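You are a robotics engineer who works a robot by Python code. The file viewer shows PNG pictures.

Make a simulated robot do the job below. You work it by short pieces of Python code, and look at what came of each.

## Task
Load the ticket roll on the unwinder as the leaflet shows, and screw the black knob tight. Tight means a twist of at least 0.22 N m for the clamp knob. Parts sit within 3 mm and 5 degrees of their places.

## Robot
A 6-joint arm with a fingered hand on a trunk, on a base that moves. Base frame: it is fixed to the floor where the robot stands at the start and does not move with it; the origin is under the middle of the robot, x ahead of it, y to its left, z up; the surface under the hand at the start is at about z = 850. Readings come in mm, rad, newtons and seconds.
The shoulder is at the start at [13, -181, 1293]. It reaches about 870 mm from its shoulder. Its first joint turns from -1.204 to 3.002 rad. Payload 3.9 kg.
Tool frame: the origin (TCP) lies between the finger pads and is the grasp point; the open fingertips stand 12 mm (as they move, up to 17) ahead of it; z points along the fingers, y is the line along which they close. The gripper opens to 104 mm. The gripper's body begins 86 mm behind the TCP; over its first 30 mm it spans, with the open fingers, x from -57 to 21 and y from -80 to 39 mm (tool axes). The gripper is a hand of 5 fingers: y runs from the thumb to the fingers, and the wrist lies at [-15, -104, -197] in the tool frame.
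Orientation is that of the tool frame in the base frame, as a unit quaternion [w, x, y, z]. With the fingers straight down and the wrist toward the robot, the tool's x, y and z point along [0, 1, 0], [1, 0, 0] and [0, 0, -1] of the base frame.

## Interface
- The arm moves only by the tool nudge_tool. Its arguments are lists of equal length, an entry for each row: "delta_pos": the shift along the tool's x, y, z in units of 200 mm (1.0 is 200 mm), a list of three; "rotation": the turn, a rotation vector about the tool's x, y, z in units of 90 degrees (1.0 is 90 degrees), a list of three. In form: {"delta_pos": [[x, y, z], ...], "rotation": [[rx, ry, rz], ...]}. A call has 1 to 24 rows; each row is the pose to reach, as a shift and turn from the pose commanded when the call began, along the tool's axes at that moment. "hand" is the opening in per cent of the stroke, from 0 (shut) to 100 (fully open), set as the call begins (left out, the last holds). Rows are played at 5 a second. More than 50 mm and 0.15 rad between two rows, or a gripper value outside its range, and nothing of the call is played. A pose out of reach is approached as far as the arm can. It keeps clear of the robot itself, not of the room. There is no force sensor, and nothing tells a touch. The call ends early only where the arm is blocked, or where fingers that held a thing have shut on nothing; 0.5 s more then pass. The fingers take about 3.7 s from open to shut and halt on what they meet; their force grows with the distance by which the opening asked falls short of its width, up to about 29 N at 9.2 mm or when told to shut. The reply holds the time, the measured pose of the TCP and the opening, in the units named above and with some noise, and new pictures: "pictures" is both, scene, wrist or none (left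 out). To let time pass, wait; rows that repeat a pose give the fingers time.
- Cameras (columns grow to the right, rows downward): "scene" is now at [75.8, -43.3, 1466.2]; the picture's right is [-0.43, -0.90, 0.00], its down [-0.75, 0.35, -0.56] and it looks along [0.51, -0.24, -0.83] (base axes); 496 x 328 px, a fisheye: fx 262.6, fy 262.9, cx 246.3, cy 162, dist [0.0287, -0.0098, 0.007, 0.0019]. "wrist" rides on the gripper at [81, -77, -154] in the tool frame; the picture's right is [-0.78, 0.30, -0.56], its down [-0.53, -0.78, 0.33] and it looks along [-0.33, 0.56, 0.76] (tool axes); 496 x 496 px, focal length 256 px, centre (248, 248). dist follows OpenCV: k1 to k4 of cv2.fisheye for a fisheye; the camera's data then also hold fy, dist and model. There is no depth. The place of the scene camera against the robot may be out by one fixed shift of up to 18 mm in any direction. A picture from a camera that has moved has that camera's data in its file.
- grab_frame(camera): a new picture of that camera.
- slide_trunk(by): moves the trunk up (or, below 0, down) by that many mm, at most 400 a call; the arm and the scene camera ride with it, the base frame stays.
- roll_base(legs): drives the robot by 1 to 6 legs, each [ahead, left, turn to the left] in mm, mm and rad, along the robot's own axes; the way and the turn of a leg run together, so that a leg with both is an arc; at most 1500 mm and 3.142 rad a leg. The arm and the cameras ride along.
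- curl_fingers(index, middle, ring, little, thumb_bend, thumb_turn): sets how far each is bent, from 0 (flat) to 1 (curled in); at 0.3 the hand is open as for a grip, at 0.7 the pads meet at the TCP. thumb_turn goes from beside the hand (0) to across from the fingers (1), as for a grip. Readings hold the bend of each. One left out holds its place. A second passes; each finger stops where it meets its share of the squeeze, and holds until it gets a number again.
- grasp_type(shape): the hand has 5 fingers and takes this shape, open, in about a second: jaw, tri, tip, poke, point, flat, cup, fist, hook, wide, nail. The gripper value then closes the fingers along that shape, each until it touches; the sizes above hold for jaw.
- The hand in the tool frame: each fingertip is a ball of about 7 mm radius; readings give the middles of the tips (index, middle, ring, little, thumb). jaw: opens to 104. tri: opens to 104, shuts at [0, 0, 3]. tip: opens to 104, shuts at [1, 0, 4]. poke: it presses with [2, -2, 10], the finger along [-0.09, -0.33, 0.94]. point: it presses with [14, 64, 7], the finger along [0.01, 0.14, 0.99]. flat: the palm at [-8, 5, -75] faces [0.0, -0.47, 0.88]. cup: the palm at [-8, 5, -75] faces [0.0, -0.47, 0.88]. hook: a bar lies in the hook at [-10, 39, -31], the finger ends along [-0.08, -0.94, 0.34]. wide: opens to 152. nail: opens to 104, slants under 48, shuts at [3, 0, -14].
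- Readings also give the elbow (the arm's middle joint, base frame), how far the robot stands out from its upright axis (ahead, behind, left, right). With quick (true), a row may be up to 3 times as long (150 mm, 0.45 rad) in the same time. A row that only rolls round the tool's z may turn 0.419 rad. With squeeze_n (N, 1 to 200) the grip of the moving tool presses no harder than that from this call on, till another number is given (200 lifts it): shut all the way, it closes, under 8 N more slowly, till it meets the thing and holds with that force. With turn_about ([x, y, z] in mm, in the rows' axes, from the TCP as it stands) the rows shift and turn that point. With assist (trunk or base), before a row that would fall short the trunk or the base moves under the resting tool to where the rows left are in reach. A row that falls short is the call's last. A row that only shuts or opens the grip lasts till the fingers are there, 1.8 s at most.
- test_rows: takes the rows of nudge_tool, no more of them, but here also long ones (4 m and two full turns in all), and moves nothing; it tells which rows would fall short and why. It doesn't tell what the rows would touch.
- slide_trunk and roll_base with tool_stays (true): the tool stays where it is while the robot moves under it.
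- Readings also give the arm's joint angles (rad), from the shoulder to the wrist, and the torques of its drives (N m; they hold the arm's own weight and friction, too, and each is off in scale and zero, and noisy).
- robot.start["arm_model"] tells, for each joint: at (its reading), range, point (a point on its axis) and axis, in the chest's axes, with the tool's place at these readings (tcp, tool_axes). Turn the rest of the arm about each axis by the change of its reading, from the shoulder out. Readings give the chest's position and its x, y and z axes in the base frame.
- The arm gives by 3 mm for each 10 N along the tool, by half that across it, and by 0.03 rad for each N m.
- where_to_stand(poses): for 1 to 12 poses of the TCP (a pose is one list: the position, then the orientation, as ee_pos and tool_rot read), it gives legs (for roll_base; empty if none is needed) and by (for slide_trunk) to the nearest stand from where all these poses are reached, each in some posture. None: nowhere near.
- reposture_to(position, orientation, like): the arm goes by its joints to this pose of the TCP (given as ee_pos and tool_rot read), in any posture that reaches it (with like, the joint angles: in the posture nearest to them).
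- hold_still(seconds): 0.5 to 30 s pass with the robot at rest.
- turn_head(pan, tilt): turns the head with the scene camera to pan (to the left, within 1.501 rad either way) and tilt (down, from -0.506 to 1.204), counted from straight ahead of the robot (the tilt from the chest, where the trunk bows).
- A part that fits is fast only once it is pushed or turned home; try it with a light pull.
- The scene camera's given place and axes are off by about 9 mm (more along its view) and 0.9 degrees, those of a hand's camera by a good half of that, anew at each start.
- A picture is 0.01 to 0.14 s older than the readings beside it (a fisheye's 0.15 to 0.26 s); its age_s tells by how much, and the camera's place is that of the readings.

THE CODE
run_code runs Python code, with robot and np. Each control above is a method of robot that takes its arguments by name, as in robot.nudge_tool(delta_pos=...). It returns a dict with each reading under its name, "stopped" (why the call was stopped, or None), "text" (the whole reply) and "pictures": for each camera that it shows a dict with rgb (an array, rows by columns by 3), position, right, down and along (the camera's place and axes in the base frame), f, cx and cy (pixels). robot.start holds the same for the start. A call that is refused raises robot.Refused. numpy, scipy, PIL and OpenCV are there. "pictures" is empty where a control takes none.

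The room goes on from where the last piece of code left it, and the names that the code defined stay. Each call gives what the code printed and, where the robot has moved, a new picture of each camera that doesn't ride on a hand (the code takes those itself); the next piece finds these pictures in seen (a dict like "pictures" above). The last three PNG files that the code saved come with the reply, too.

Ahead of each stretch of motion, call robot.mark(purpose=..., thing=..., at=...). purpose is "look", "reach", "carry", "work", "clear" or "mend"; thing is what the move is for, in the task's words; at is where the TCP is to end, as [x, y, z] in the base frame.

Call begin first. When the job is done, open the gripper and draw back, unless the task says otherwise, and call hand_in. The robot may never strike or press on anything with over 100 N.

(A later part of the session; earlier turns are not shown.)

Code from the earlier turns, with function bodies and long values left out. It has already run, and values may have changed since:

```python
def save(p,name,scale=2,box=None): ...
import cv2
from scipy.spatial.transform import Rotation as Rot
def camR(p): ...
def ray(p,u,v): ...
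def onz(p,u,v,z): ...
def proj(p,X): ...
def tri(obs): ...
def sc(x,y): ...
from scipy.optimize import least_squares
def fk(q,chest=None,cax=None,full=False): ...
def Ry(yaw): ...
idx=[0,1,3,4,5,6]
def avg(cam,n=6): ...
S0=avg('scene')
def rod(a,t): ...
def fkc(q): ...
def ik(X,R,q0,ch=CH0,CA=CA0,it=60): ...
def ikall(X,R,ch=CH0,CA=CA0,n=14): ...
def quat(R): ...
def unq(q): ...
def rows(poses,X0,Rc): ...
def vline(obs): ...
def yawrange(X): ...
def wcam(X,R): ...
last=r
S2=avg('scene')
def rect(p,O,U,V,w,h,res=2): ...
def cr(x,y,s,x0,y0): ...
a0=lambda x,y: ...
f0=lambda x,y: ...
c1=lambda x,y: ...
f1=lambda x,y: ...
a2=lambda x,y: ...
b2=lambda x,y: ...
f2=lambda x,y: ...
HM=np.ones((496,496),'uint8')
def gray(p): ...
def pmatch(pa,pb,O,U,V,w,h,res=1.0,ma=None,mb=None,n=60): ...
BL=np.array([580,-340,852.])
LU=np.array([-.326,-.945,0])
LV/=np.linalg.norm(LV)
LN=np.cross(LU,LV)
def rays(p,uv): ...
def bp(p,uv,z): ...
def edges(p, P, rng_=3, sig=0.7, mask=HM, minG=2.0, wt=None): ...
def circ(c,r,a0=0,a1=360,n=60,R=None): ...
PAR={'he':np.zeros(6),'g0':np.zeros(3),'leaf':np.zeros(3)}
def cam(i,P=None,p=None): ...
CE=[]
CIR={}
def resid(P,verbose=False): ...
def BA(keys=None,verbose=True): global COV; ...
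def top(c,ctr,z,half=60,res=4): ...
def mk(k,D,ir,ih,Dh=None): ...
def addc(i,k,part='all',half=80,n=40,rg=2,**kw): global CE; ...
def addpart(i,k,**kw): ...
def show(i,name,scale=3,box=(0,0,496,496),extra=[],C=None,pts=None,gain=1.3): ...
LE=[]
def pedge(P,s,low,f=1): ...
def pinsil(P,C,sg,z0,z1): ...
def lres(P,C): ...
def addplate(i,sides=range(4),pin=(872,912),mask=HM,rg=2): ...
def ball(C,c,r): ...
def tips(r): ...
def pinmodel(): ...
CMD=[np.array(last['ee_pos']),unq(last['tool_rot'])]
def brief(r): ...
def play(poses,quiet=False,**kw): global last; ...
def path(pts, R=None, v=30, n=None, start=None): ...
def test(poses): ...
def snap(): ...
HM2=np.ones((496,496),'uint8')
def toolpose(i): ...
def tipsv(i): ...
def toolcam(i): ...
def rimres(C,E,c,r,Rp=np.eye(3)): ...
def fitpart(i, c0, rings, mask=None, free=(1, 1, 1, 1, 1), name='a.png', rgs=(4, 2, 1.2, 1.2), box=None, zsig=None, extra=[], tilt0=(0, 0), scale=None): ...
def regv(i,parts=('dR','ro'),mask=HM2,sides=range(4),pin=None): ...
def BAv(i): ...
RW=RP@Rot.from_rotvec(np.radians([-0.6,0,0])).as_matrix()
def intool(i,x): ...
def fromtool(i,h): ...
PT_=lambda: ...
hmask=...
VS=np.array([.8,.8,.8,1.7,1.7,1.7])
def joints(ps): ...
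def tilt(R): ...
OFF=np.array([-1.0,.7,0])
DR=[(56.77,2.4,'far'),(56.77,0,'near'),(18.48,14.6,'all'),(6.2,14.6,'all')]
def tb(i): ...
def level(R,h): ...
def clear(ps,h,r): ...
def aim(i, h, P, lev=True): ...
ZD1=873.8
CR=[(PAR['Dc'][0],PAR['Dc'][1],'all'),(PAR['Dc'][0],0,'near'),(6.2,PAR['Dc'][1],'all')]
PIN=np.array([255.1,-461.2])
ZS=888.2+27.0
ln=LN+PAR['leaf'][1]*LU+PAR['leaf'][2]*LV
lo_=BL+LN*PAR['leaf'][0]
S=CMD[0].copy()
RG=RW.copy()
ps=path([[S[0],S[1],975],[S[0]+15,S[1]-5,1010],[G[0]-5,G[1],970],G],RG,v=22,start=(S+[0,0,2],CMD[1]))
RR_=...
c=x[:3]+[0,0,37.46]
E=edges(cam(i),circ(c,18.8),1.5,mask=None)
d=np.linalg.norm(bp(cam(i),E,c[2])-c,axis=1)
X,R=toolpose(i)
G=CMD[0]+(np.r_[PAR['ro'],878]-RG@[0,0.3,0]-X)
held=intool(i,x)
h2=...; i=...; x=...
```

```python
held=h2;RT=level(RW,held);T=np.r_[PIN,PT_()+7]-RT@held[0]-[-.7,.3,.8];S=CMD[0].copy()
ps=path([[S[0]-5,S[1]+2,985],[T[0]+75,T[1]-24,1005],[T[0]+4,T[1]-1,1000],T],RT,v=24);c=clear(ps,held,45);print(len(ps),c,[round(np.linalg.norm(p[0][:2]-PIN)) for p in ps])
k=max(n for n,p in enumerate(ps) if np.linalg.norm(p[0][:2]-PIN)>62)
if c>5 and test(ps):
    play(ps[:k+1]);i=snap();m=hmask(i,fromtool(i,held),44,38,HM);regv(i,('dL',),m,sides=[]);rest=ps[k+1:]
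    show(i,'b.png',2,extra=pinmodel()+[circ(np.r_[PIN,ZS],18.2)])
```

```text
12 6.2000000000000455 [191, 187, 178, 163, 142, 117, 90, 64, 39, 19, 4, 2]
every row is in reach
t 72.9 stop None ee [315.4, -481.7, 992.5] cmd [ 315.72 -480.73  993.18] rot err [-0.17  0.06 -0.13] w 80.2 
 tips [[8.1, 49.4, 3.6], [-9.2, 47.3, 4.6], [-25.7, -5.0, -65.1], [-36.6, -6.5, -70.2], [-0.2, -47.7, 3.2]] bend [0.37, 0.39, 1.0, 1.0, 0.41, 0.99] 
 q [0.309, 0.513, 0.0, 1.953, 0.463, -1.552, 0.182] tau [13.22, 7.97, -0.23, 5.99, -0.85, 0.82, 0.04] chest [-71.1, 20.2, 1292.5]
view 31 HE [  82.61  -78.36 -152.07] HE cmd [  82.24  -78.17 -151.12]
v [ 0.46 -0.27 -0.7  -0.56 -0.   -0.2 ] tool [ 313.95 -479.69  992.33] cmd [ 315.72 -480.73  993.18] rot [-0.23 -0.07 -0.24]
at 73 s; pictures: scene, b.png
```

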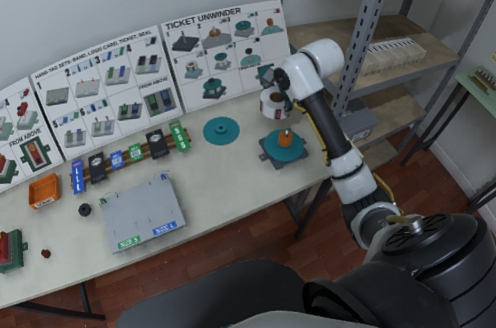

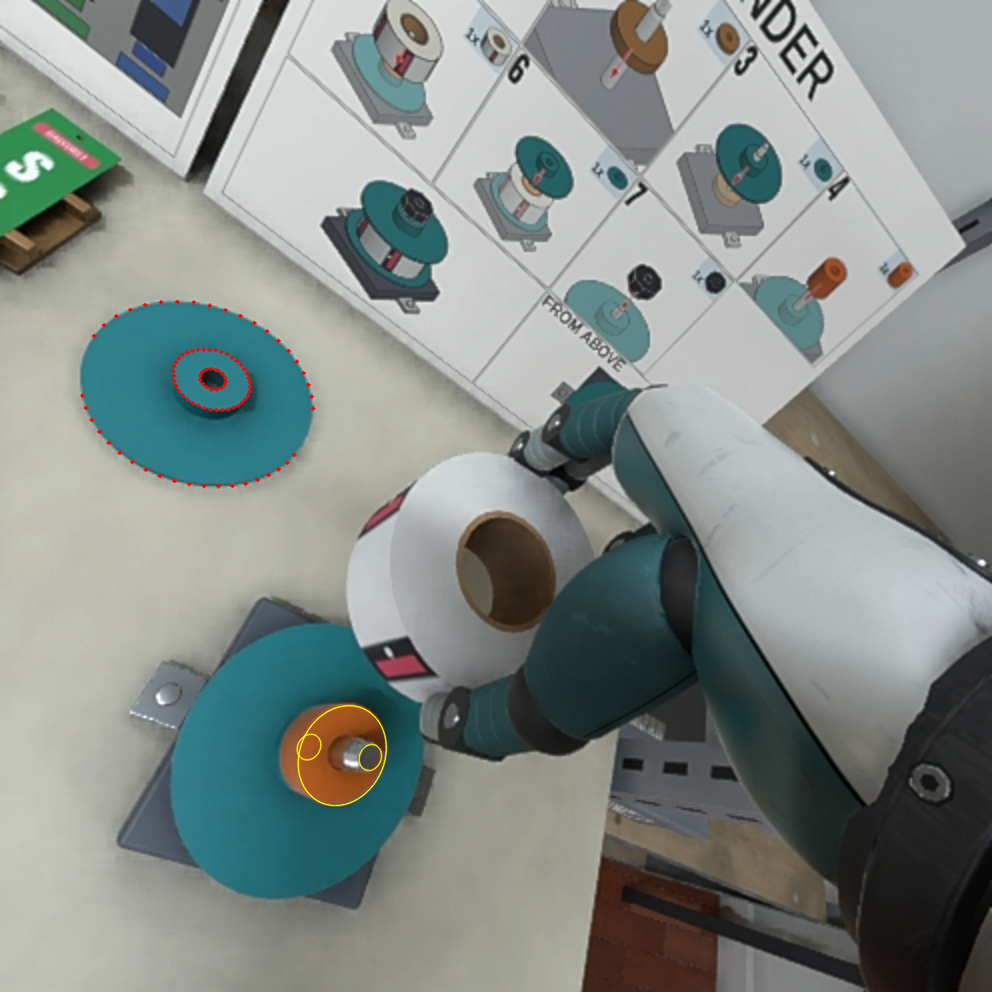

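```python
xd=fitpart(i,np.r_[PIN,ZD1],DR[:2],mask=m,name=None,free=(1,1,1,0,0),rgs=(2,1.2))
xs=fitpart(i,np.r_[PIN,ZS-27.05],[CR[0],CR[2]],mask=m,name='b.png',free=(1,1,0,0,0),rgs=(2,1.2),extra=pinmodel())
PAR['d1']=xd[:3].copy();CIR['d1_b']=lambda P:(P['d1'].copy(),56.77);CIR['d1_t']=lambda P:(P['d1']+[0,0,2.4],56.77)
def regd(i,m,parts=('dL',)):
    for it in range(2):
        for k in parts: addpart(i,k,mask=m)
        addc(i,'d1_b','near',mask=m,n=80);addc(i,'d1_t','far',half=110,mask=m,n=120);BAv(i)
    print('v',PAR['v%d'%i],'tool',toolpose(i)[0],'cmd',CMD[0],'rot',np.degrees(Rot.from_matrix(toolpose(i)[1]@CMD[1].T).as_rotvec()))
x=fitpart(i,fromtool(i,held)[:3],RR_,mask=HM,rgs=(3,2,1.2,1.2),name=None);held=intool(i,x);print(held)
SP=xs[:2].copy()
RT=level(RW,held);T=np.r_[SP,ZS+3.5]-RT@held[0]-[-.9,.3,.8];S=CMD[0].copy()
ps=path([[T[0]+10,T[1]-3,S[2]+3],[T[0],T[1],S[2]+2],[T[0],T[1],S[2]-10],T],RT,v=13)
for X,R in ps: print(X+R@held[0]-np.r_[PIN,942])
assert all(np.linalg.norm((X+R@held[0])[:2]-PIN)<9 or (X+R@held[0])[2]>946 for X,R in ps)
play(ps);i=snap();m=hmask(i,fromtool(i,held),44,38,HM);regd(i,m)
x=fitpart(i,fromtool(i,held)[:3],RR_,mask=HM,rgs=(3,2,1.2,1.2),extra=pinmodel()+[circ(np.r_[SP,ZS],18.2),circ(*CIR['d1_b'](PAR))]);print(intool(i,x),SP-x[:2],x[2]-ZS)
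```

```text
fit [ 255.52 -460.82  873.97    0.      0.  ] +- [0.06 0.06 0.25] n [65, 36] mad 0.19
fit [ 255.28 -460.73  888.15    0.      0.  ] +- [0.09 0.11] n [51, 14] mad 0.44
fit [ 316.59 -479.78  965.1    -0.13   -0.03] +- [0.12 0.09 0.18 0.1  0.16] n [54, 39, 46] mad 0.18
(array([ 1.1 ,  2.21, 27.24]), array([-0.01,  0.01, -1.  ]))
[ 57.91 -17.8   24.25]
[ 49.47 -15.1   24.68]
[ 38.68 -11.66  25.08]
[26.31 -7.73 25.04]
[13.32 -3.63 23.16]
[ 3.77 -0.65 14.41]
[1.5  0.05 1.7 ]
[ 1.13  0.16 -9.63]
[  1.08   0.17 -18.5 ]
[  1.08   0.17 -24.1 ]
t 75.9 stop None ee [254.5, -462.1, 944.5] cmd [ 253.55 -461.01  945.13] rot err [-0.1  -0.07 -0.13] w 80.2 
 tips [[8.1, 49.4, 3.6], [-9.2, 47.3, 4.6], [-25.7, -5.0, -65.1], [-36.6, -6.5, -70.2], [-0.2, -47.7, 3.2]] bend [0.37, 0.39, 1.0, 1.0, 0.41, 0.99] 
 q [-0.016, 0.681, 0.0, 2.117, 0.51, -1.344, 0.344] tau [9.32, 8.96, -0.35, 5.74, -1.16, 0.79, -0.02] chest [-71.2, 20.2, 1291.9]
view 32 HE [  80.98  -76.38 -153.11] HE cmd [  80.63  -75.2  -152.24]
v [-0.35  0.45 -0.2  -0.37  2.71 -0.63] tool [ 253.18 -461.3   945.63] cmd [ 253.55 -461.01  945.13] rot [-0.07 -0.04 -0.23]
fit [ 255.74 -461.32  918.39   -0.03    0.16] +- [0.12 0.11 0.17 0.12 0.18] n [53, 37, 46] mad 0.19
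(array([ 1.11,  2.12, 27.25]), array([-0.01,  0.01, -1.  ])) [-0.46  0.59] 3.1944723947467537
at 76 s; pictures: scene, b.png, a.png
```

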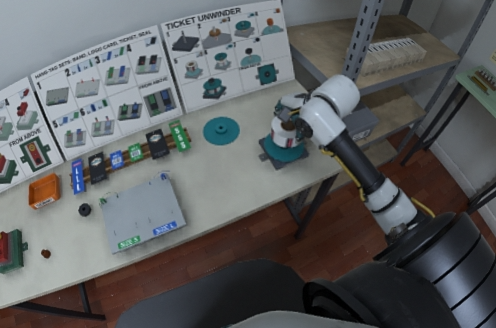

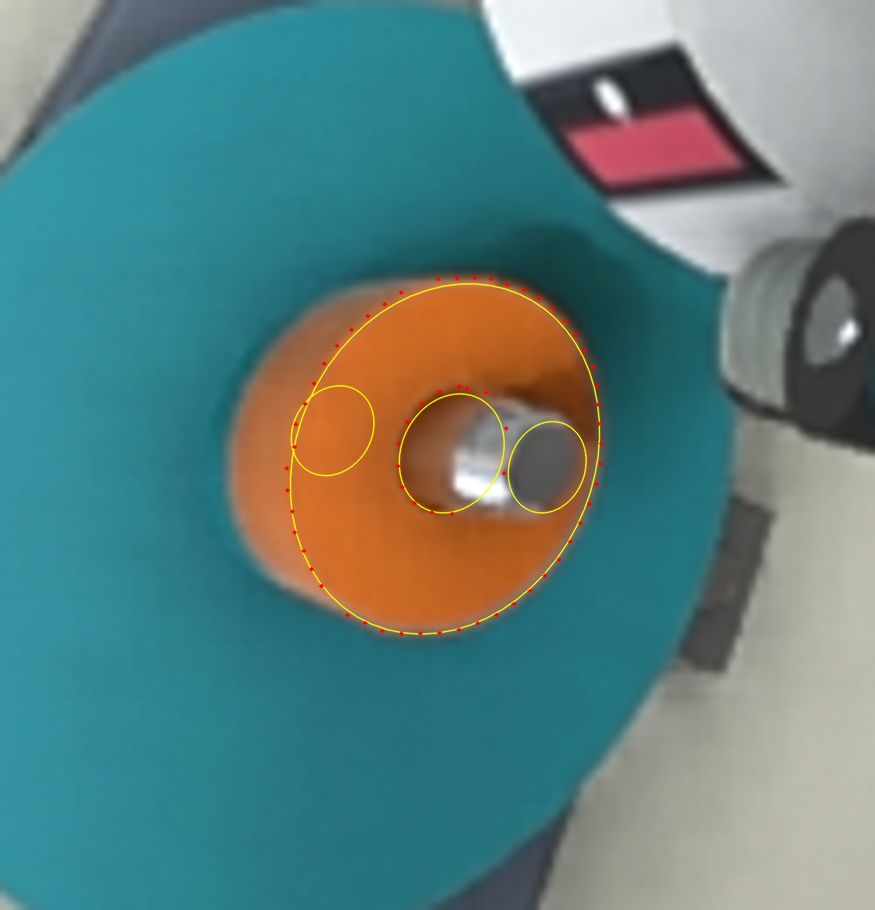

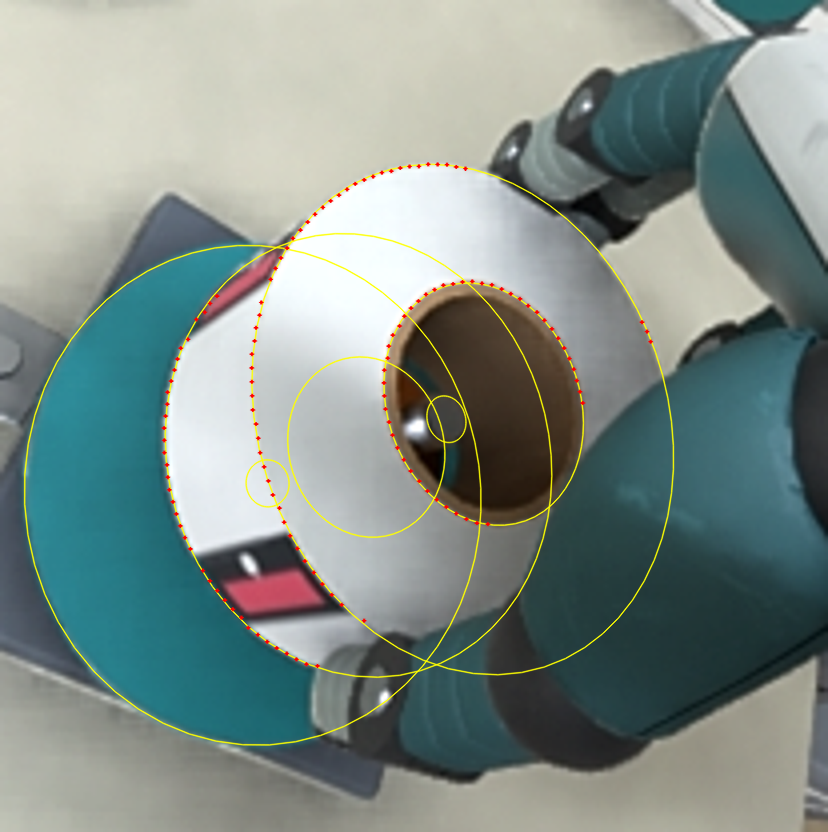

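```python
held=intool(i,x);T1=CMD[0]+[-.45,.55,-1.5]
play([(T1-[0,0,d],RT) for d in(0,1.5,3.5,5.5)]);i=snap();m=hmask(i,fromtool(i,held),44,38,HM);regd(i,m)
x=fitpart(i,fromtool(i,held)[:3],RR_,mask=HM,rgs=(3,2,1.2,1.2),extra=pinmodel());print(intool(i,x),SP-x[:2],x[2]-ZS)
```

```text
t 77.0 stop None ee [255.3, -460.5, 938.8] cmd [ 253.1  -460.46  938.13] rot err [-0.1  -0.07 -0.13] w 80.2 
 tips [[8.1, 49.4, 3.6], [-9.2, 47.3, 4.6], [-25.7, -5.0, -65.1], [-36.6, -6.5, -70.2], [-0.2, -47.7, 3.2]] bend [0.37, 0.39, 1.0, 1.0, 0.41, 0.99] 
 q [-0.021, 0.66, 0.0, 2.108, 0.494, -1.337, 0.33] tau [8.86, 8.33, -0.53, 5.73, -1.18, 0.93, 0.02] chest [-71.1, 20.2, 1291.9]
view 33 HE [  81.27  -76.81 -152.32] HE cmd [  82.3   -74.77 -152.75]
v [-0.65 -0.18  0.04 -0.64  1.66 -1.15] tool [ 253.3  -459.82  939.27] cmd [ 253.1  -460.46  938.13] rot [-0.03 -0.01 -0.23]
fit [ 255.84 -459.88  912.04   -0.07    0.19] +- [0.12 0.11 0.17 0.12 0.17] n [53, 38, 46] mad 0.19
(array([ 1.06,  2.13, 27.25]), array([-0.01,  0.01, -1.  ])) [-0.56 -0.85] -3.164113366105198
at 77 s; pictures: scene, a.png
```

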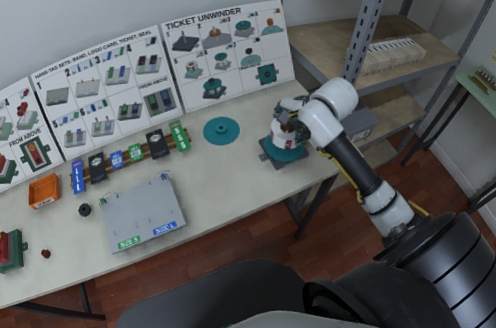

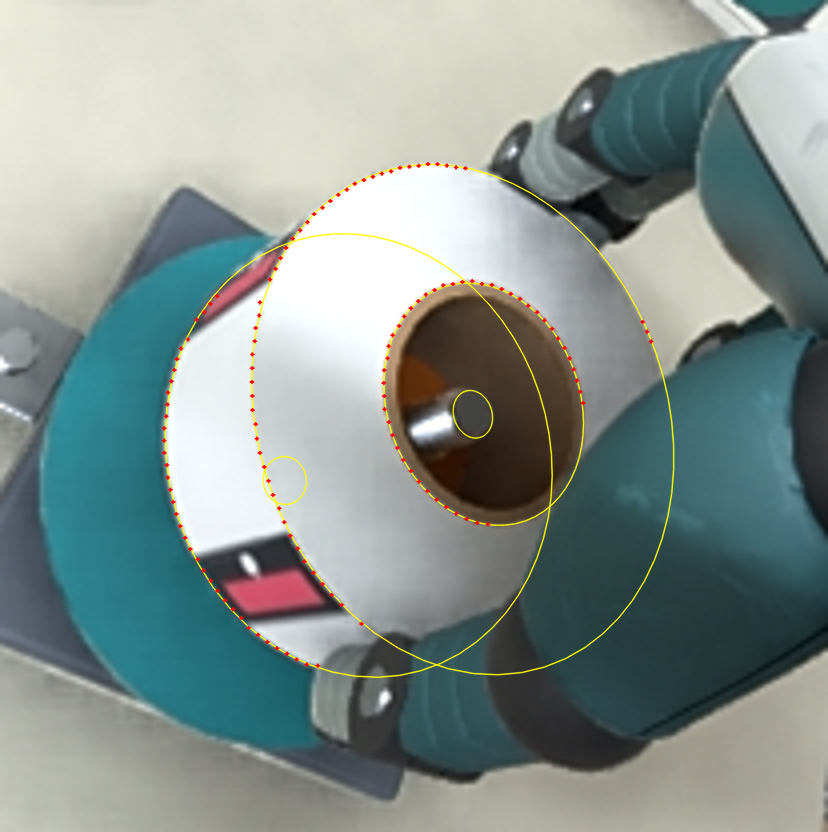

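```python
T1=CMD[0]+[-.3,-.5,0]
play([(T1-[0,0,d],RT) for d in(4,10,16,21,24,27.5)]);i=snap();m=hmask(i,fromtool(i,held),44,38,HM);regd(i,m)
x=fitpart(i,fromtool(i,held)[:3],RR_,mask=HM,rgs=(3,2,1.2,1.2),extra=pinmodel());print(intool(i,x),SP-x[:2],x[2]-ZD1)
if x[2]<886.8:
    play(path([CMD[0]+[0,0,875.0-x[2]]],n=3));i=snap();m=hmask(i,fromtool(i,held),44,38,HM);regd(i,m)
    x=fitpart(i,fromtool(i,held)[:3],RR_,mask=HM,rgs=(3,2,1.2,1.2),extra=pinmodel());print(intool(i,x),SP-x[:2],x[2]-ZD1)
```

```text
t 78.6 stop None ee [254.4, -461.8, 910.0] cmd [ 252.8  -460.96  910.63] rot err [-0.1  -0.07 -0.13] w 80.5 
 tips [[8.1, 49.4, 3.6], [-8.2, 47.3, 3.8], [-25.7, -5.0, -65.1], [-36.6, -6.5, -70.2], [-1.2, -47.7, 3.0]] bend [0.38, 0.39, 1.0, 1.0, 0.4, 0.99] 
 q [-0.042, 0.604, 0.0, 2.053, 0.45, -1.281, 0.281] tau [8.88, 8.85, -0.04, 6.84, -1.06, 0.84, 0.02] chest [-71.1, 20.4, 1291.9]
view 34 HE [  82.71  -77.52 -152.74] HE cmd [  82.81  -75.8  -151.86]
v [ 0.01 -0.5   0.69 -0.58  1.32  0.79] tool [ 253.01 -460.09  911.74] cmd [ 252.8  -460.96  910.63] rot [-0.13 -0.04 -0.19]
fit [ 255.13 -460.32  884.53   -0.31    0.05] +- [0.11 0.1  0.18 0.12 0.17] n [53, 34, 41] mad 0.11
(array([ 0.8 ,  1.76, 27.22]), array([-0.01,  0.01, -1.  ])) [ 0.15 -0.41] 10.73098095601199
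t 79.4 stop None ee [253.0, -461.6, 901.9] cmd [ 252.8  -460.96  901.1 ] rot err [-0.12 -0.22 -0.13] w 81.2 
 tips [[8.9, 49.1, 5.0], [-8.2, 47.3, 3.8], [-25.7, -5.0, -65.1], [-36.6, -6.5, -70.2], [-0.3, -48.5, 3.7]] bend [0.38, 0.39, 1.0, 1.0, 0.4, 0.99] 
 q [-0.049, 0.592, 0.0, 2.037, 0.442, -1.26, 0.269] tau [6.18, 7.22, 0.06, 4.73, -0.88, 0.48, -0.05] chest [-71.3, 20.7, 1292.0]
view 35 HE [  82.23  -77.1  -154.11] HE cmd [  81.98  -77.19 -154.5 ]
v [ 0.83 -0.91 -0.25 -0.62  1.82  1.89] tool [ 252.65 -460.97  904.14] cmd [ 252.8  -460.96  901.1 ] rot [-0.22 -0.16 -0.13]
fit [ 255.36 -460.56  877.16   -0.25   -0.33] +- [0.12 0.11 0.17 0.12 0.17] n [54, 36, 45] mad 0.19
(array([ 1.61,  2.05, 26.99]), array([-0.01,  0.01, -1.  ])) [-0.08 -0.17] 3.3626932492223887
at 79 s; pictures: scene, a.png
```

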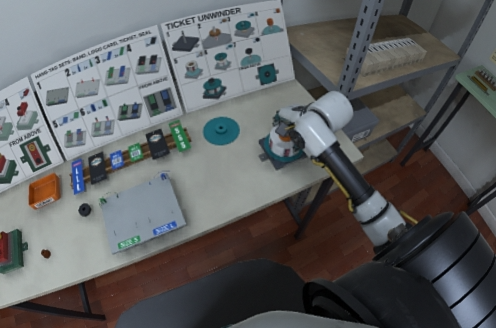

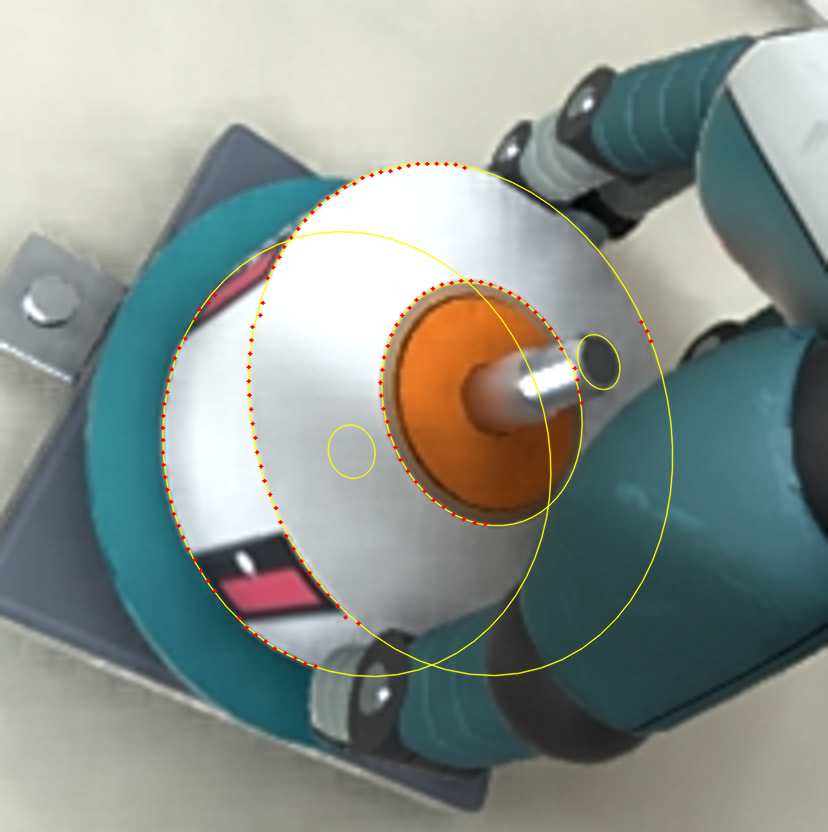

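```python
S=CMD[0].copy();RG=RW.copy();G=np.r_[PAR['dL'],886]-RG@[0,-.5,0]-[-.5,.3,.8];S2_=S+[0,0,24]
ps=path([[S[0],S[1],985],[S[0]+15,S[1]+6,1000],[G[0]-5,G[1]-2,965],G],RG,v=24,start=(S2_,CMD[1]))
for (X,R) in ps[:6]: print(X,'pin top in tool',R.T@(np.r_[PIN,942]-X))
if test(ps+[(G-[0,0,22],RG)]):
    robot.mark(purpose='clear',thing='ticket roll',at=S2_.round().tolist())
    play([(S+[0,0,d],CMD[1]) for d in(1,2,2.5,3,5,13,24)],hand=100,quiet=True)
    robot.mark(purpose='reach',thing='upper teal disc',at=[*G[:2].round(),865])
    play(ps,hand=46);i=snap();regv(i,('dL',),HM2,sides=[])
    x=fitpart(i,np.r_[PAR['dL'],PAR['zt']],DR,mask=HM2,extra=tb(i));print(intool(i,x))
    save(avg('scene'),'b.png',8,(200,40,340,180))
```

```text
[ 253.04 -460.86  935.46] pin top in tool [ 0.29  2.13 -6.52]
[ 255.19 -459.94  950.98] pin top in tool [-1.14  0.23  8.99]
[ 264.84 -455.72  967.7 ] pin top in tool [-8.14 -7.69 25.69]
[ 284.63 -446.97  976.15] pin top in tool [-22.82 -23.64  34.07]
[ 308.26 -436.44  976.43] pin top in tool [-40.5  -42.56  34.25]
[ 332.9  -425.44  971.86] pin top in tool [-58.98 -62.22  29.53]
every row is in reach
t 84.7 stop None ee [439.2, -381.4, 884.9] cmd [ 436.25 -379.2   885.21] rot err [ 0.21  0.15 -0.06] w 48.0 
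 tips [[9.5, 30.3, 3.8], [-8.3, 30.3, 5.2], [-24.0, -7.2, -54.5], [-37.2, -7.6, -62.1], [0.1, -32.4, 2.6]] bend [0.52, 0.52, 0.95, 0.96, 0.52, 1.0] 
 q [0.456, -0.026, 0.0, 1.477, -0.03, -1.265, 0.01] tau [15.15, 0.48, -0.04, 7.48, -0.69, 0.71, 0.0] chest [-69.3, 21.3, 1292.1]
view 36 HE [  81.07  -77.51 -153.32] HE cmd [  79.63  -73.36 -153.47]
v [-0.43  0.11 -1.26  0.05  0.39 -0.15] tool [ 437.22 -380.46  885.28] cmd [ 436.25 -379.2   885.21] rot [ 0.27 -0.03 -0.22]
fit [ 435.32 -378.76  849.35   -0.02    0.05] +- [0.04 0.06 0.12 0.15 0.14] n [46, 49, 50, 18] mad 0.1
(array([ 0.82, -2.7 , 35.91]), array([ 0.01,  0.01, -1.  ]))
at 85 s; pictures: scene, a.png, b.png
```

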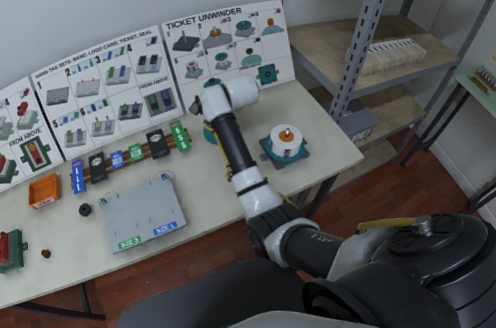

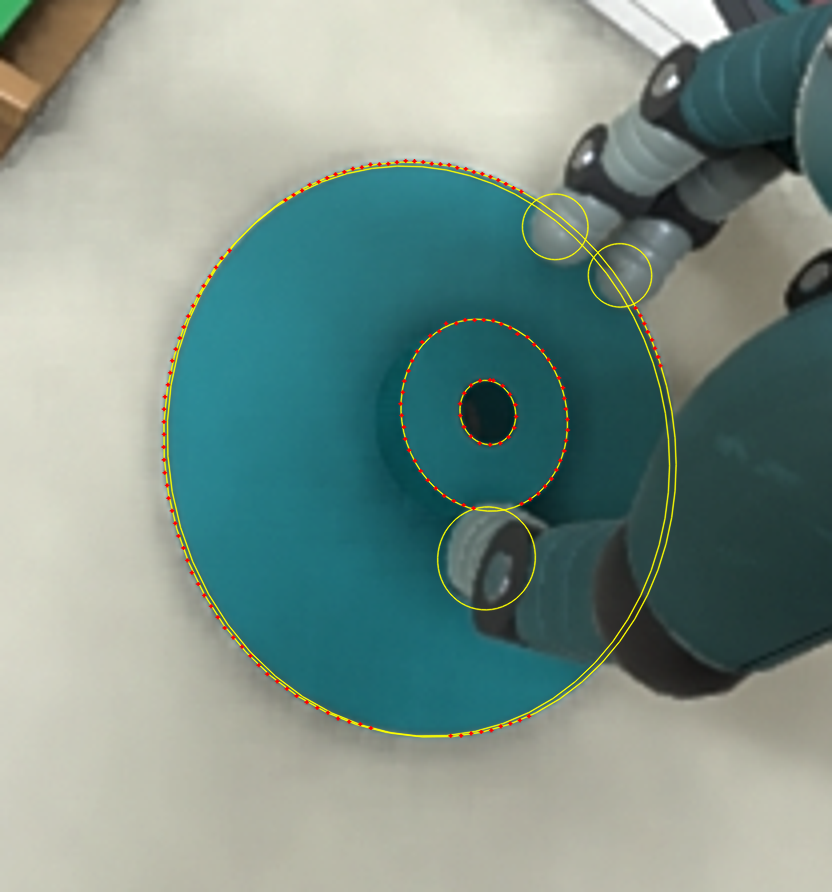

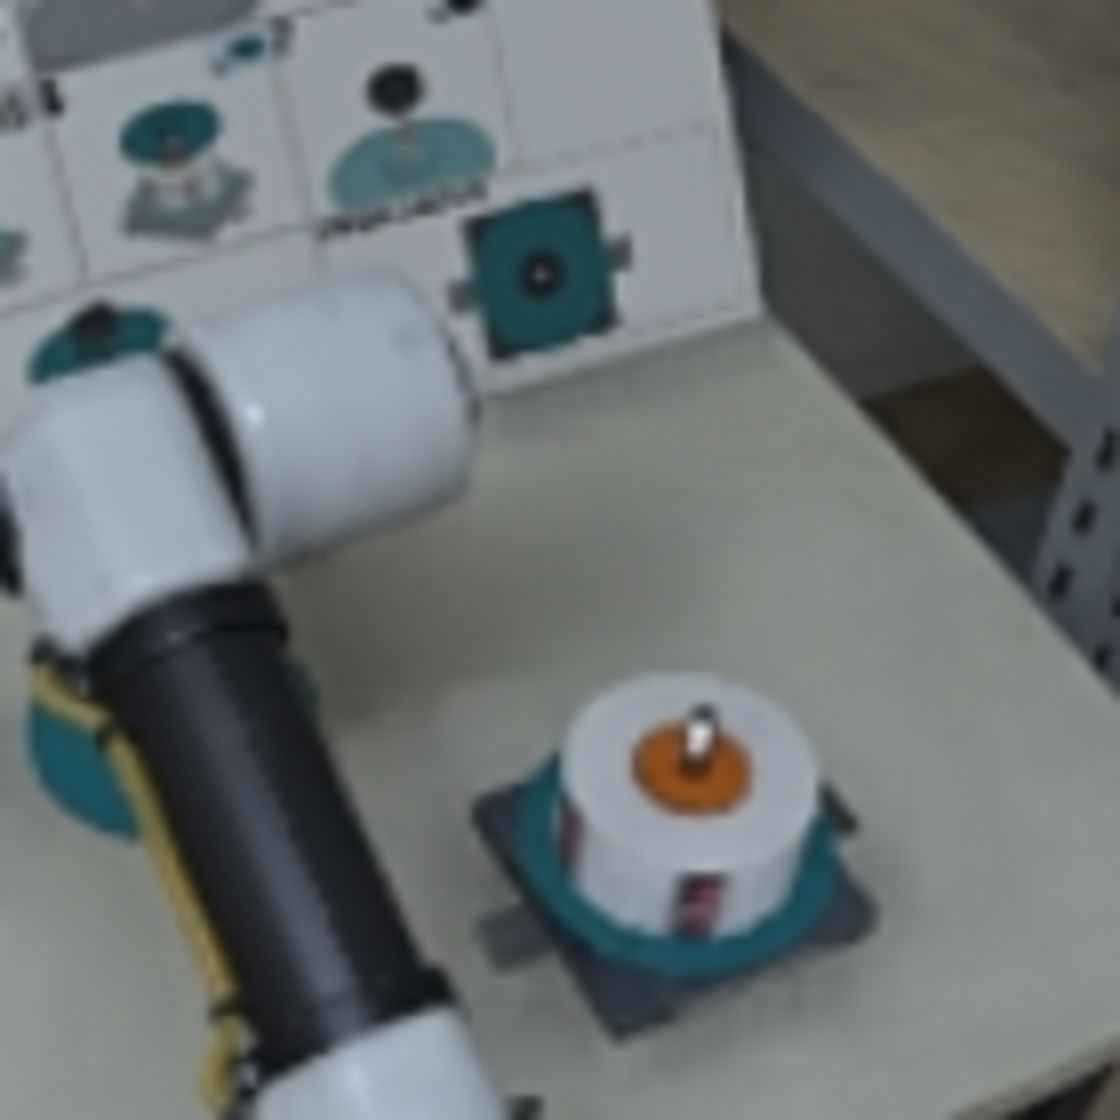

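```python
X,R=toolpose(i);G=CMD[0]+(np.r_[PAR['dL'],865.0]-RG@[0.3,-.6,0]-X)
play(path([G+[0,0,10],G],v=9),quiet=True)
play([(G,RG)],hand=0,squeeze_n=5);i=snap()
x=fitpart(i,np.r_[PAR['dL'],PAR['zt']],DR,extra=tb(i));held=intool(i,x);print(held);tt=tipsv(i)[[0,1,4]]-x[:3];print(tt)
lu=LU-ln*(LU@ln)/(ln@ln);lu/=np.linalg.norm(lu);lv=np.cross(ln,lu);lv/=np.linalg.norm(lv);lv*=np.sign(lv@LV)
def regl(i,m,ref=25,sides=range(4),d1=True):
    a,b=pmatch(cam(ref),cam(i),lo_-lv*290,lu,lv,425,285,ma=HM,mb=m&HM,n=80)
    Cr=cam(ref);d=rays(Cr,a) if len(a) else np.zeros((0,3));XL=Cr['position']+d*(((lo_-Cr['position'])@ln)/(d@ln))[:,None]
    for it in range(2):
        if d1: addc(i,'d1_b','near',mask=m,n=80);addc(i,'d1_t','far',half=110,mask=m,n=120)
        addplate(i,sides,pin=None,mask=m,rg=3-it)
        ce=[x for x in CE if x[0]==i];le=[x for x in LE if x[0]==i]
        def f(v,sep=False):
            P=dict(PAR);P['v%d'%i]=v;C=cam(i,P);out=[v/(VS*2)]
            if len(a): out.append((proj(C,XL)-b).ravel()/.4)
            for _,k,E in ce: out.append(rimres(C,E,*CIR[k](P))/.4)
            for _,kind,s,low,E in le:
                y=proj(C,pedge(P,s,low)[0]);t=y[1]-y[0];t/=np.linalg.norm(t);out.append(((E-y[0])[:,0]*t[1]-(E-y[0])[:,1]*t[0])/.6)
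            return out if sep else np.concatenate(out)
        PAR['v%d'%i]=least_squares(f,PAR['v%d'%i],loss='soft_l1',f_scale=1.).x
    print('reg',[(len(o),np.sqrt((o**2).mean()).round(1).item()) for o in f(PAR['v%d'%i],True)])
    print('v',PAR['v%d'%i],'tool',toolpose(i)[0],'cmd',CMD[0],'rot',np.degrees(Rot.from_matrix(toolpose(i)[1]@CMD[1].T).as_rotvec()))
if 24<last['gripper_width']<38 and tt[:,2].max()<13.8:
    robot.mark(purpose='carry',thing='upper teal disc',at=[*PIN.round(),932])
    RT=level(RW,held);T=np.r_[PIN,PT_()+7]-RT@held[0]-[-.5,.2,.8];S=CMD[0].copy()
    ps=[(S+[0,0,4],CMD[1])]+path([[S[0],S[1],975],[T[0]+70,T[1]+30,1000],[T[0]+6,T[1]+2,985],T],RT,v=22,start=(S+[0,0,4],CMD[1]));c=clear(ps,held,57);print(len(ps),c)
    if c>5.5 and test(ps):
        play(ps);i=snap();m=hmask(i,fromtool(i,held),57,3);m=hmask(i,np.r_[PIN,877],44,38,m);regl(i,m)
        x=fitpart(i,fromtool(i,held)[:3],DR,extra=pinmodel(),box=(0,0,496,496));print(intool(i,x),PIN-x[:2])
```

```text
t 87.5 stop None ee [435.9, -380.0, 866.1] cmd [ 434.78 -377.94  864.93] rot err [ 0.21  0.15 -0.06] w 29.8 
 tips [[8.2, 21.9, 4.6], [-9.5, 20.1, 4.0], [-23.4, -7.0, -60.2], [-35.4, -7.7, -65.7], [0.0, -24.0, 3.0]] bend [0.58, 0.6, 0.98, 0.99, 0.58, 1.0] 
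 q [0.435, -0.028, 0.0, 1.443, -0.031, -1.211, 0.01] tau [13.41, 0.73, -0.22, 6.01, -0.61, 0.61, -0.01] chest [-69.7, 21.7, 1292.1]
view 37 HE [  81.9   -76.33 -151.81] HE cmd [  80.01  -73.94 -153.45]
fit [ 436.87 -379.35  849.91   -0.06   -0.18] +- [0.04 0.06 0.1  0.12 0.11] n [73, 50, 47, 18] mad 0.11
(array([-0.16,  0.96, 16.45]), array([ 0.  ,  0.01, -1.  ]))
[[ 22.39   0.99  12.09]
 [ 14.86 -15.13  12.6 ]
 [-23.66   8.36  13.19]]
15 6.2000000000000455
every row is in reach
t 91.0 stop None ee [254.3, -461.4, 963.6] cmd [ 254.62 -460.97  964.39] rot err [-0.11 -0.12 -0.06] w 30.6 
 tips [[8.8, 21.7, 3.5], [-8.0, 19.6, 2.5], [-24.7, -6.0, -61.8], [-35.4, -6.4, -66.9], [0.8, -23.8, 3.2]] bend [0.58, 0.6, 0.99, 1.0, 0.58, 1.0] 
 q [0.002, 0.733, 0.0, 2.147, 0.564, -1.37, 0.387] tau [9.23, 9.45, -0.03, 5.33, -1.01, 0.65, -0.02] chest [-71.0, 20.4, 1291.6]
view 38 HE [  81.07  -76.97 -152.2 ] HE cmd [  80.8   -77.45 -151.11]
reg [(6, 0.7), (128, 0.2), (38, 1.1), (19, 0.7), (20, 1.2)]
v [ 1.58  0.19  1.54 -0.22  2.51 -1.21] tool [ 254.17 -460.56  965.46] cmd [ 254.62 -460.97  964.39] rot [-0.05 -0.05 -0.22]
fit [ 255.11 -460.33  949.11   -1.22    0.09] +- [0.05 0.08 0.12 0.14 0.12] n [73, 49, 51, 18] mad 0.2
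(array([ 0.47,  0.68, 16.35]), array([ 0.02,  0.  , -1.  ])) [-0.01 -0.87]
at 91 s; pictures: scene, a.png
```

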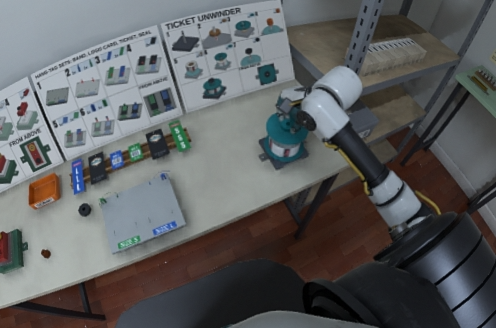

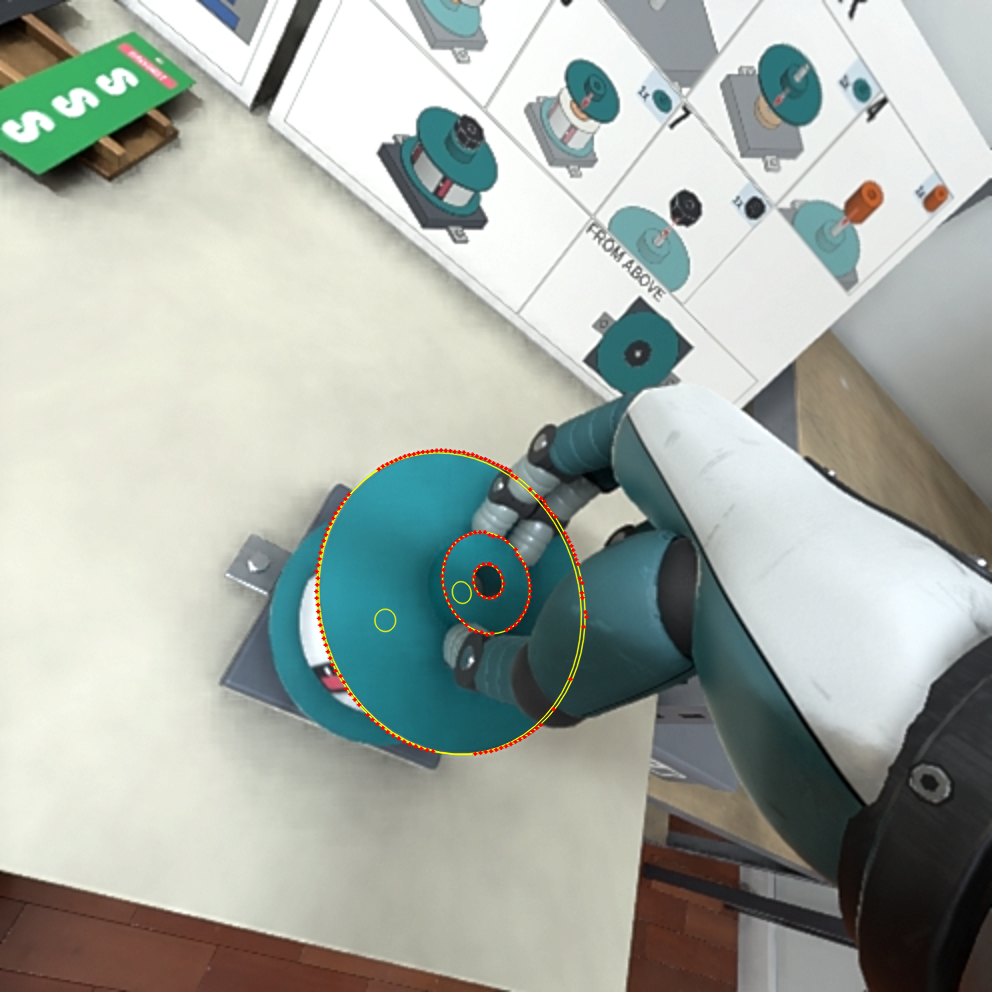

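```python
PIN=np.array([255.2,-461.0])
held=intool(i,x);T1,RT=aim(i,held,np.r_[PIN+[0,-.3],PT_()+2.5])
play(path([T1],RT,n=2)+[(T1-[0,0,d],RT) for d in(2.5,5,8,12,16,20)]);i=snap();m=hmask(i,fromtool(i,held),57,3);m=hmask(i,np.r_[PIN,877],44,38,m);regl(i,m)
x=fitpart(i,fromtool(i,held)[:3],DR,extra=pinmodel());print(intool(i,x),PIN-x[:2])
if x[2]<928 and np.abs(x[3:]).max()<3:
    held=intool(i,x)
    play(path([CMD[0]+[0,0,ZS-2-x[2]]],n=3));i=snap();m=hmask(i,fromtool(i,held),57,3);m=hmask(i,np.r_[PIN,877],44,38,m);regl(i,m)
    x=fitpart(i,fromtool(i,held)[:3],DR,extra=pinmodel());print(intool(i,x),PIN-x[:2],ZS);XD2=x.copy();VD2=i
Sx=avg('scene');save(Sx,'b.png',8,(30,160,160,280))
```

```text
t 93.3 stop None ee [256.0, -462.1, 940.7] cmd [ 254.68 -462.29  939.53] rot err [-0.12 -0.15 -0.12] w 30.6 
 tips [[8.8, 21.7, 3.5], [-8.2, 20.3, 2.3], [-24.7, -6.0, -61.8], [-35.4, -6.4, -66.9], [-0.2, -23.5, 3.4]] bend [0.58, 0.6, 0.99, 1.0, 0.58, 1.0] 
 q [-0.024, 0.707, 0.0, 2.101, 0.559, -1.316, 0.361] tau [7.13, 8.87, -0.07, 5.01, -0.97, 0.45, -0.01] chest [-70.6, 20.4, 1291.6]
view 39 HE [  81.91  -78.05 -155.06] HE cmd [  82.86  -77.18 -155.88]
reg [(6, 0.6), (112, 0.2), (39, 1.3), (15, 1.0), (14, 1.4)]
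v [ 0.17 -1.05 -1.17  0.61  1.96 -2.73] tool [ 253.46 -461.29  942.59] cmd [ 254.68 -462.29  939.53] rot [-0.03  0.05 -0.21]
fit [ 254.57 -461.16  926.4     0.57   -0.52] +- [0.04 0.07 0.12 0.15 0.12] n [72, 48, 49, 16] mad 0.19
(array([ 0.1 ,  0.99, 16.2 ]), array([ 0.01, -0.  , -1.  ])) [0.63 0.16]
t 94.4 stop None ee [255.7, -461.7, 930.8] cmd [ 254.68 -462.29  926.33] rot err [-0.21 -0.21 -0.12] w 30.1 
 tips [[8.8, 21.7, 3.5], [-9.0, 19.7, 2.8], [-24.7, -6.0, -61.8], [-35.4, -6.4, -66.9], [-0.2, -23.5, 3.4]] bend [0.58, 0.6, 0.99, 1.0, 0.58, 1.0] 
 q [-0.028, 0.677, 0.0, 2.077, 0.538, -1.299, 0.335] tau [5.26, 8.15, -0.48, 4.2, -0.34, -0.08, -0.09] chest [-70.5, 20.5, 1293.3]
view 40 HE [  80.22  -78.59 -152.12] HE cmd [  81.72  -78.37 -156.02]
reg [(6, 0.8), (102, 0.2), (39, 1.3), (14, 1.0), (14, 1.5)]
v [ 1.68  0.12  0.94 -0.31  5.09 -1.92] tool [ 253.54 -461.13  931.81] cmd [ 254.68 -462.29  926.33] rot [-0.14  0.03 -0.19]
fit [ 254.68 -461.18  915.85   -0.05   -0.37] +- [0.04 0.07 0.12 0.14 0.12] n [76, 49, 50, 9] mad 0.18
(array([-0.03,  1.06, 15.97]), array([ 0.02, -0.  , -1.  ])) [0.52 0.18] 915.2
at 94 s; pictures: scene, a.png, b.png
```

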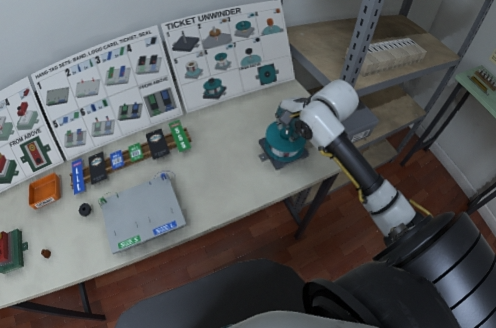

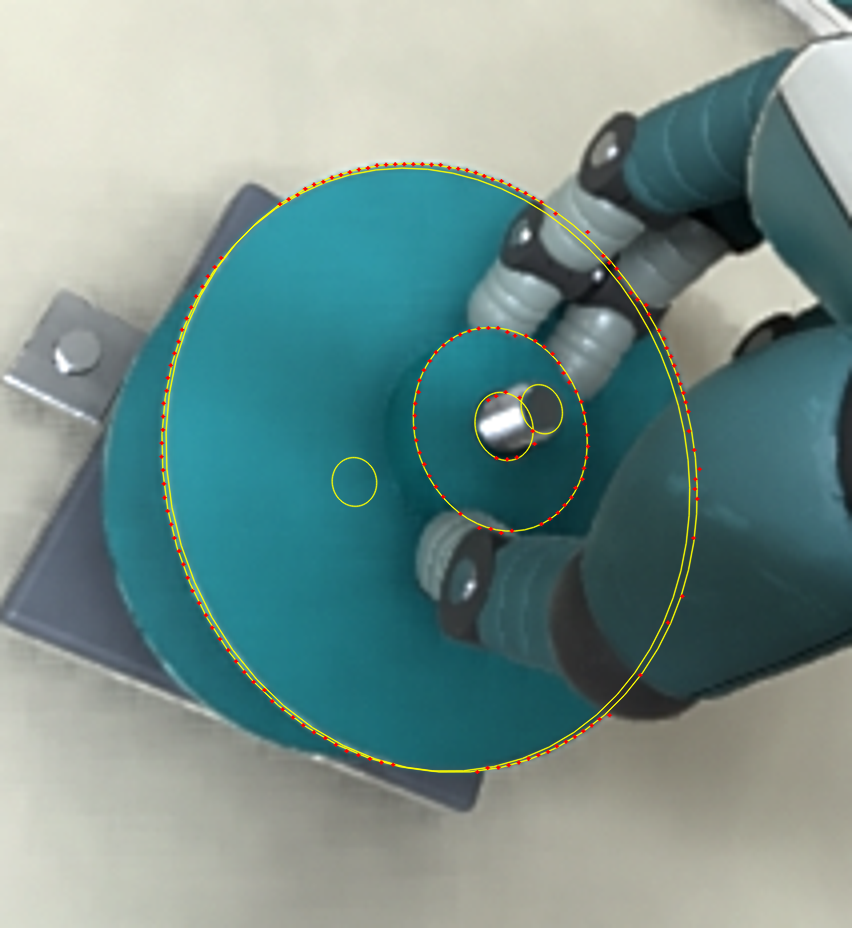

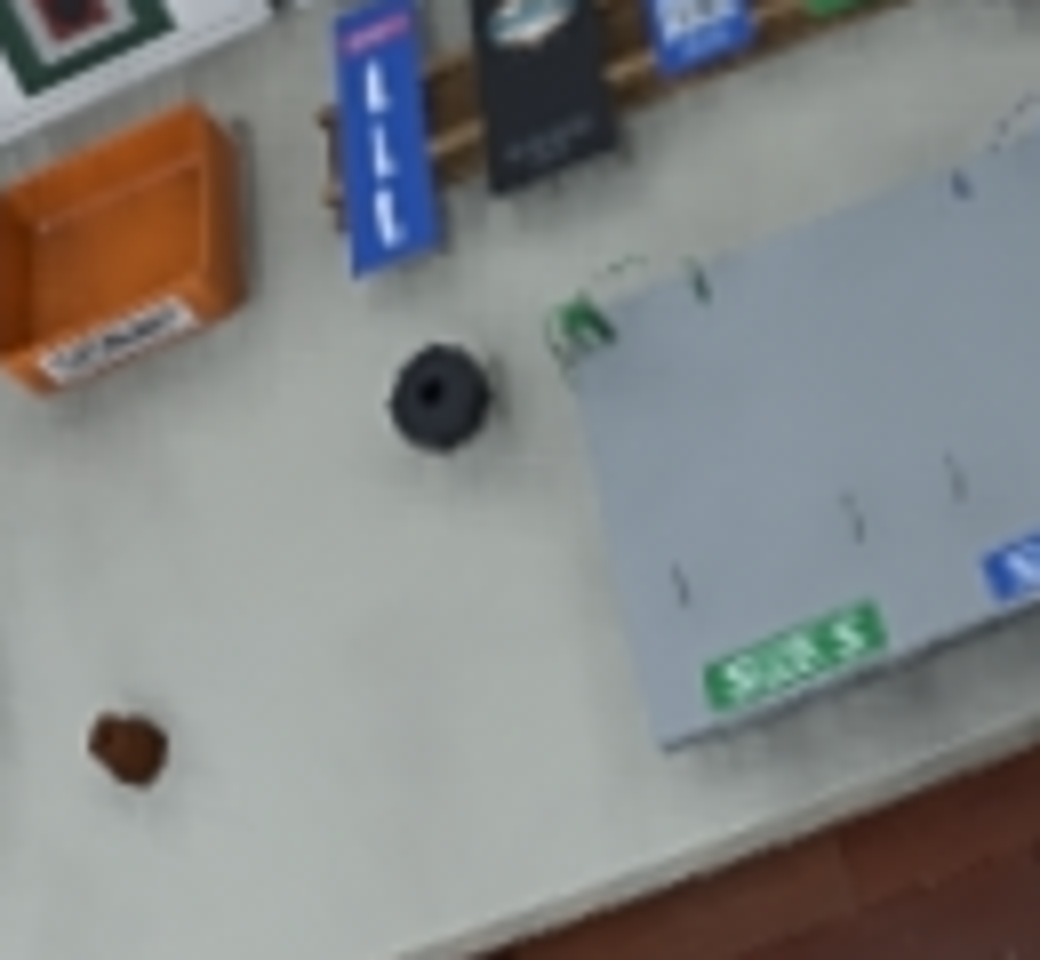

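```python
ZH=915.5+14.6
zt=PAR['zt'][0];f3=lambda x,y:((x+.5)/3-.5,(y+.5)/3-.5)
SO=[(S0,sc(303,799),[*PAR['dL'],zt+14.6]),(S0,sc(744,719),[*PAR['dR'],zt+14.6]),(S0,sc(242,1044),[*PAR['co'],zt+27]),(S0,sc(821,900),[*PAR['wa'],zt+7.8]),(S0,sc(535,676),[*PAR['ro'],zt+37.5]),(S0,sc(652,539),PAR['p_lfc']),(S0,sc(115,648),PAR['p_lfBL']),
(S2,f3(663,383),[*PAR['dL'],zt+14.6]),(S2,f3(660,501),[*PAR['co'],zt+27]),(S2,f3(759,298),[*PAR['ro'],zt+37.5]),(S2,f3(558,339),PAR['p_lfBL'])]
def scam(p,v):
    R=camR(p)@cv2.Rodrigues(v[3:]/1000)[0];return dict(p,position=p['position']+camR(p)@v[:3],right=R[:,0],down=R[:,1],along=R[:,2])
s=least_squares(lambda v:np.concatenate([(proj(scam(p,v),X)[0]-uv)/.4 for p,uv,X in SO]+[v/[8,8,10,12,12,12]]),np.zeros(6));SV=s.x;print(SV,s.fun*.4)
SC=scam(Sx,SV);KN=onz(SC,*cr(440,398,8,30,160),zt+9);print('knob',KN,onz(SC,*cr(431,391,8,30,160),zt+18),onz(scam(S0,SV),*f3(397,562),zt+9),'board',onz(SC,*cr(575,390,8,30,160),zt+16),'seal',onz(SC,*cr(570,330,8,30,160),zt+25),'tag',onz(SC,*cr(435,250,8,30,160),zt+12))
Xk=np.r_[PIN,946]
for sg in(1,-1):
    ps=[(Xk,Ry(-19+sg*a)) for a in range(10,121,10)]
    for a,(q,e,el,wr) in zip(range(10,121,10),joints(ps)): print(-19+sg*a,q[idx],round(e),el,wr)
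    test(ps)
```

```text
[ 12.    -2.85   4.29 -11.97   9.92   4.06] [ 0.28  0.52 -0.2  -0.03  0.33  0.66  0.28 -0.48 -0.05  0.32 -0.23 -0.09 -0.05  0.88 -0.13 -0.49 -0.21 -0.89 -0.54 -0.41  0.55  0.01  0.6  -0.14
  0.17 -0.4   0.33  0.14]
knob [493.53  85.02 858.43] [491.24  84.53 867.43] [496.67  84.06 858.43] board [454.34  39.64 865.43] seal [468.82  28.67 874.43] tag [546.61  59.17 861.43]
-9 [-0.03  0.8   2.08  0.72 -1.25  0.21] 0 [-146.23 -390.3  1061.52] [ 149.6  -459.49 1143.27]
1 [-0.02  0.87  2.05  0.89 -1.2   0.03] 0 [-149.24 -405.88 1078.88] [ 150.94 -477.82 1143.27]
11 [ 0.01  0.9   2.    1.06 -1.19 -0.18] 0 [-145.31 -415.56 1089.36] [ 155.45 -495.64 1143.27]
21 [ 0.06  0.91  1.94  1.2  -1.25 -0.4 ] 0 [-135.17 -420.02 1092.48] [ 162.96 -512.42 1143.27]
31 [ 0.13  0.89  1.87  1.31 -1.34 -0.61] 0 [-119.67 -420.47 1090.16] [ 173.27 -527.65 1143.26]
41 [ 0.21  0.85  1.79  1.37 -1.47 -0.81] 0 [ -99.84 -418.13 1085.27] [ 186.07 -540.86 1143.26]
51 [ 0.29  0.8   1.71  1.4  -1.62 -0.98] 0 [ -76.96 -413.9  1080.26] [ 200.98 -551.64 1143.25]
61 [ 0.38  0.74  1.63  1.4  -1.77 -1.15] 0 [ -52.35 -408.32 1076.59] [ 217.54 -559.66 1143.25]
71 [ 0.45  0.68  1.55  1.37 -1.91 -1.31] 0 [ -27.23 -401.62 1074.79] [ 235.24 -564.69 1143.24]
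81 [ 0.52  0.63  1.48  1.32 -2.01 -1.47] 14 [  -2.59 -393.96 1074.85] [ 253.53 -566.68 1143.39]
91 [ 0.59  0.57  1.4   1.25 -2.01 -1.64] 58 [  21.14 -386.45 1077.67] [ 271.61 -567.19 1145.85]
101 [ 0.66  0.52  1.34  1.16 -2.01 -1.82] 98 [  43.52 -379.02 1082.68] [ 288.96 -566.22 1150.83]
would fall short: row 11, 12 (row 11: joint 5 at its end (1 is at the shoulder); short by 3.0 mm and 0.209 rad; the last pose is in reach with the trunk moved by -50.0 mm; with assist the robot looks for a place from which the rows are in reach)
-29 [ 0.01  0.59  2.11  0.37 -1.43  0.45] 0 [-119.16 -343.52 1018.78] [ 156.5  -423.47 1143.3 ]
-39 [ 0.05  0.47  2.09  0.19 -1.52  0.53] 0 [ -97.88 -316.37 1001.11] [ 164.5  -406.93 1143.28]
-49 [ 0.1   0.37  2.07  0.02 -1.6   0.61] 0 [ -74.77 -290.55  988.95] [ 175.27 -392.02 1143.29]
-59 [ 0.14  0.28  2.02 -0.14 -1.66  0.69] 0 [ -52.   -268.34  982.27] [ 188.46 -379.2  1143.29]
-69 [ 0.18  0.2   1.97 -0.29 -1.71  0.78] 0 [ -30.72 -250.94  979.99] [ 203.68 -368.87 1143.3 ]
-79 [ 0.23  0.15  1.91 -0.41 -1.76  0.89] 0 [ -11.19 -238.61  980.92] [ 220.47 -361.33 1143.3 ]
-89 [ 0.27  0.11  1.84 -0.51 -1.82  1.01] 0 [   6.77 -231.06  984.14] [ 238.3  -356.83 1143.3 ]
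-99 [ 0.32  0.08  1.77 -0.58 -1.88  1.14] 0 [  23.41 -227.72  989.04] [ 256.65 -355.49 1143.31]
-109 [ 0.37  0.07  1.69 -0.63 -1.95  1.28] 0 [  38.93 -227.91  995.28] [ 274.95 -357.36 1143.31]
-119 [ 0.42  0.06  1.61 -0.66 -2.01  1.43] 7 [  53.42 -230.91 1002.65] [ 292.67 -362.36 1143.35]
-129 [ 0.47  0.06  1.53 -0.66 -2.01  1.58] 34 [  67.37 -235.69 1011.15] [ 309.52 -369.75 1144.2 ]
-139 [ 0.52  0.07  1.45 -0.63 -2.01  1.74] 62 [  80.81 -241.68 1020.75] [ 325.2  -379.14 1146.28]
would fall short: row 11, 12 (row 11: joint 5 at its end (1 is at the shoulder); short by 3.0 mm and 0.209 rad; no clear posture reaches the last pose from here; it does with the base 71.0 mm ahead and 71.0 to the left; it does with the tool turned by [0.349, -0.401, 0.0] rad about the base axes; with assist the robot looks for a place from which the rows are in reach)
at 94 s; pictures: scene
```

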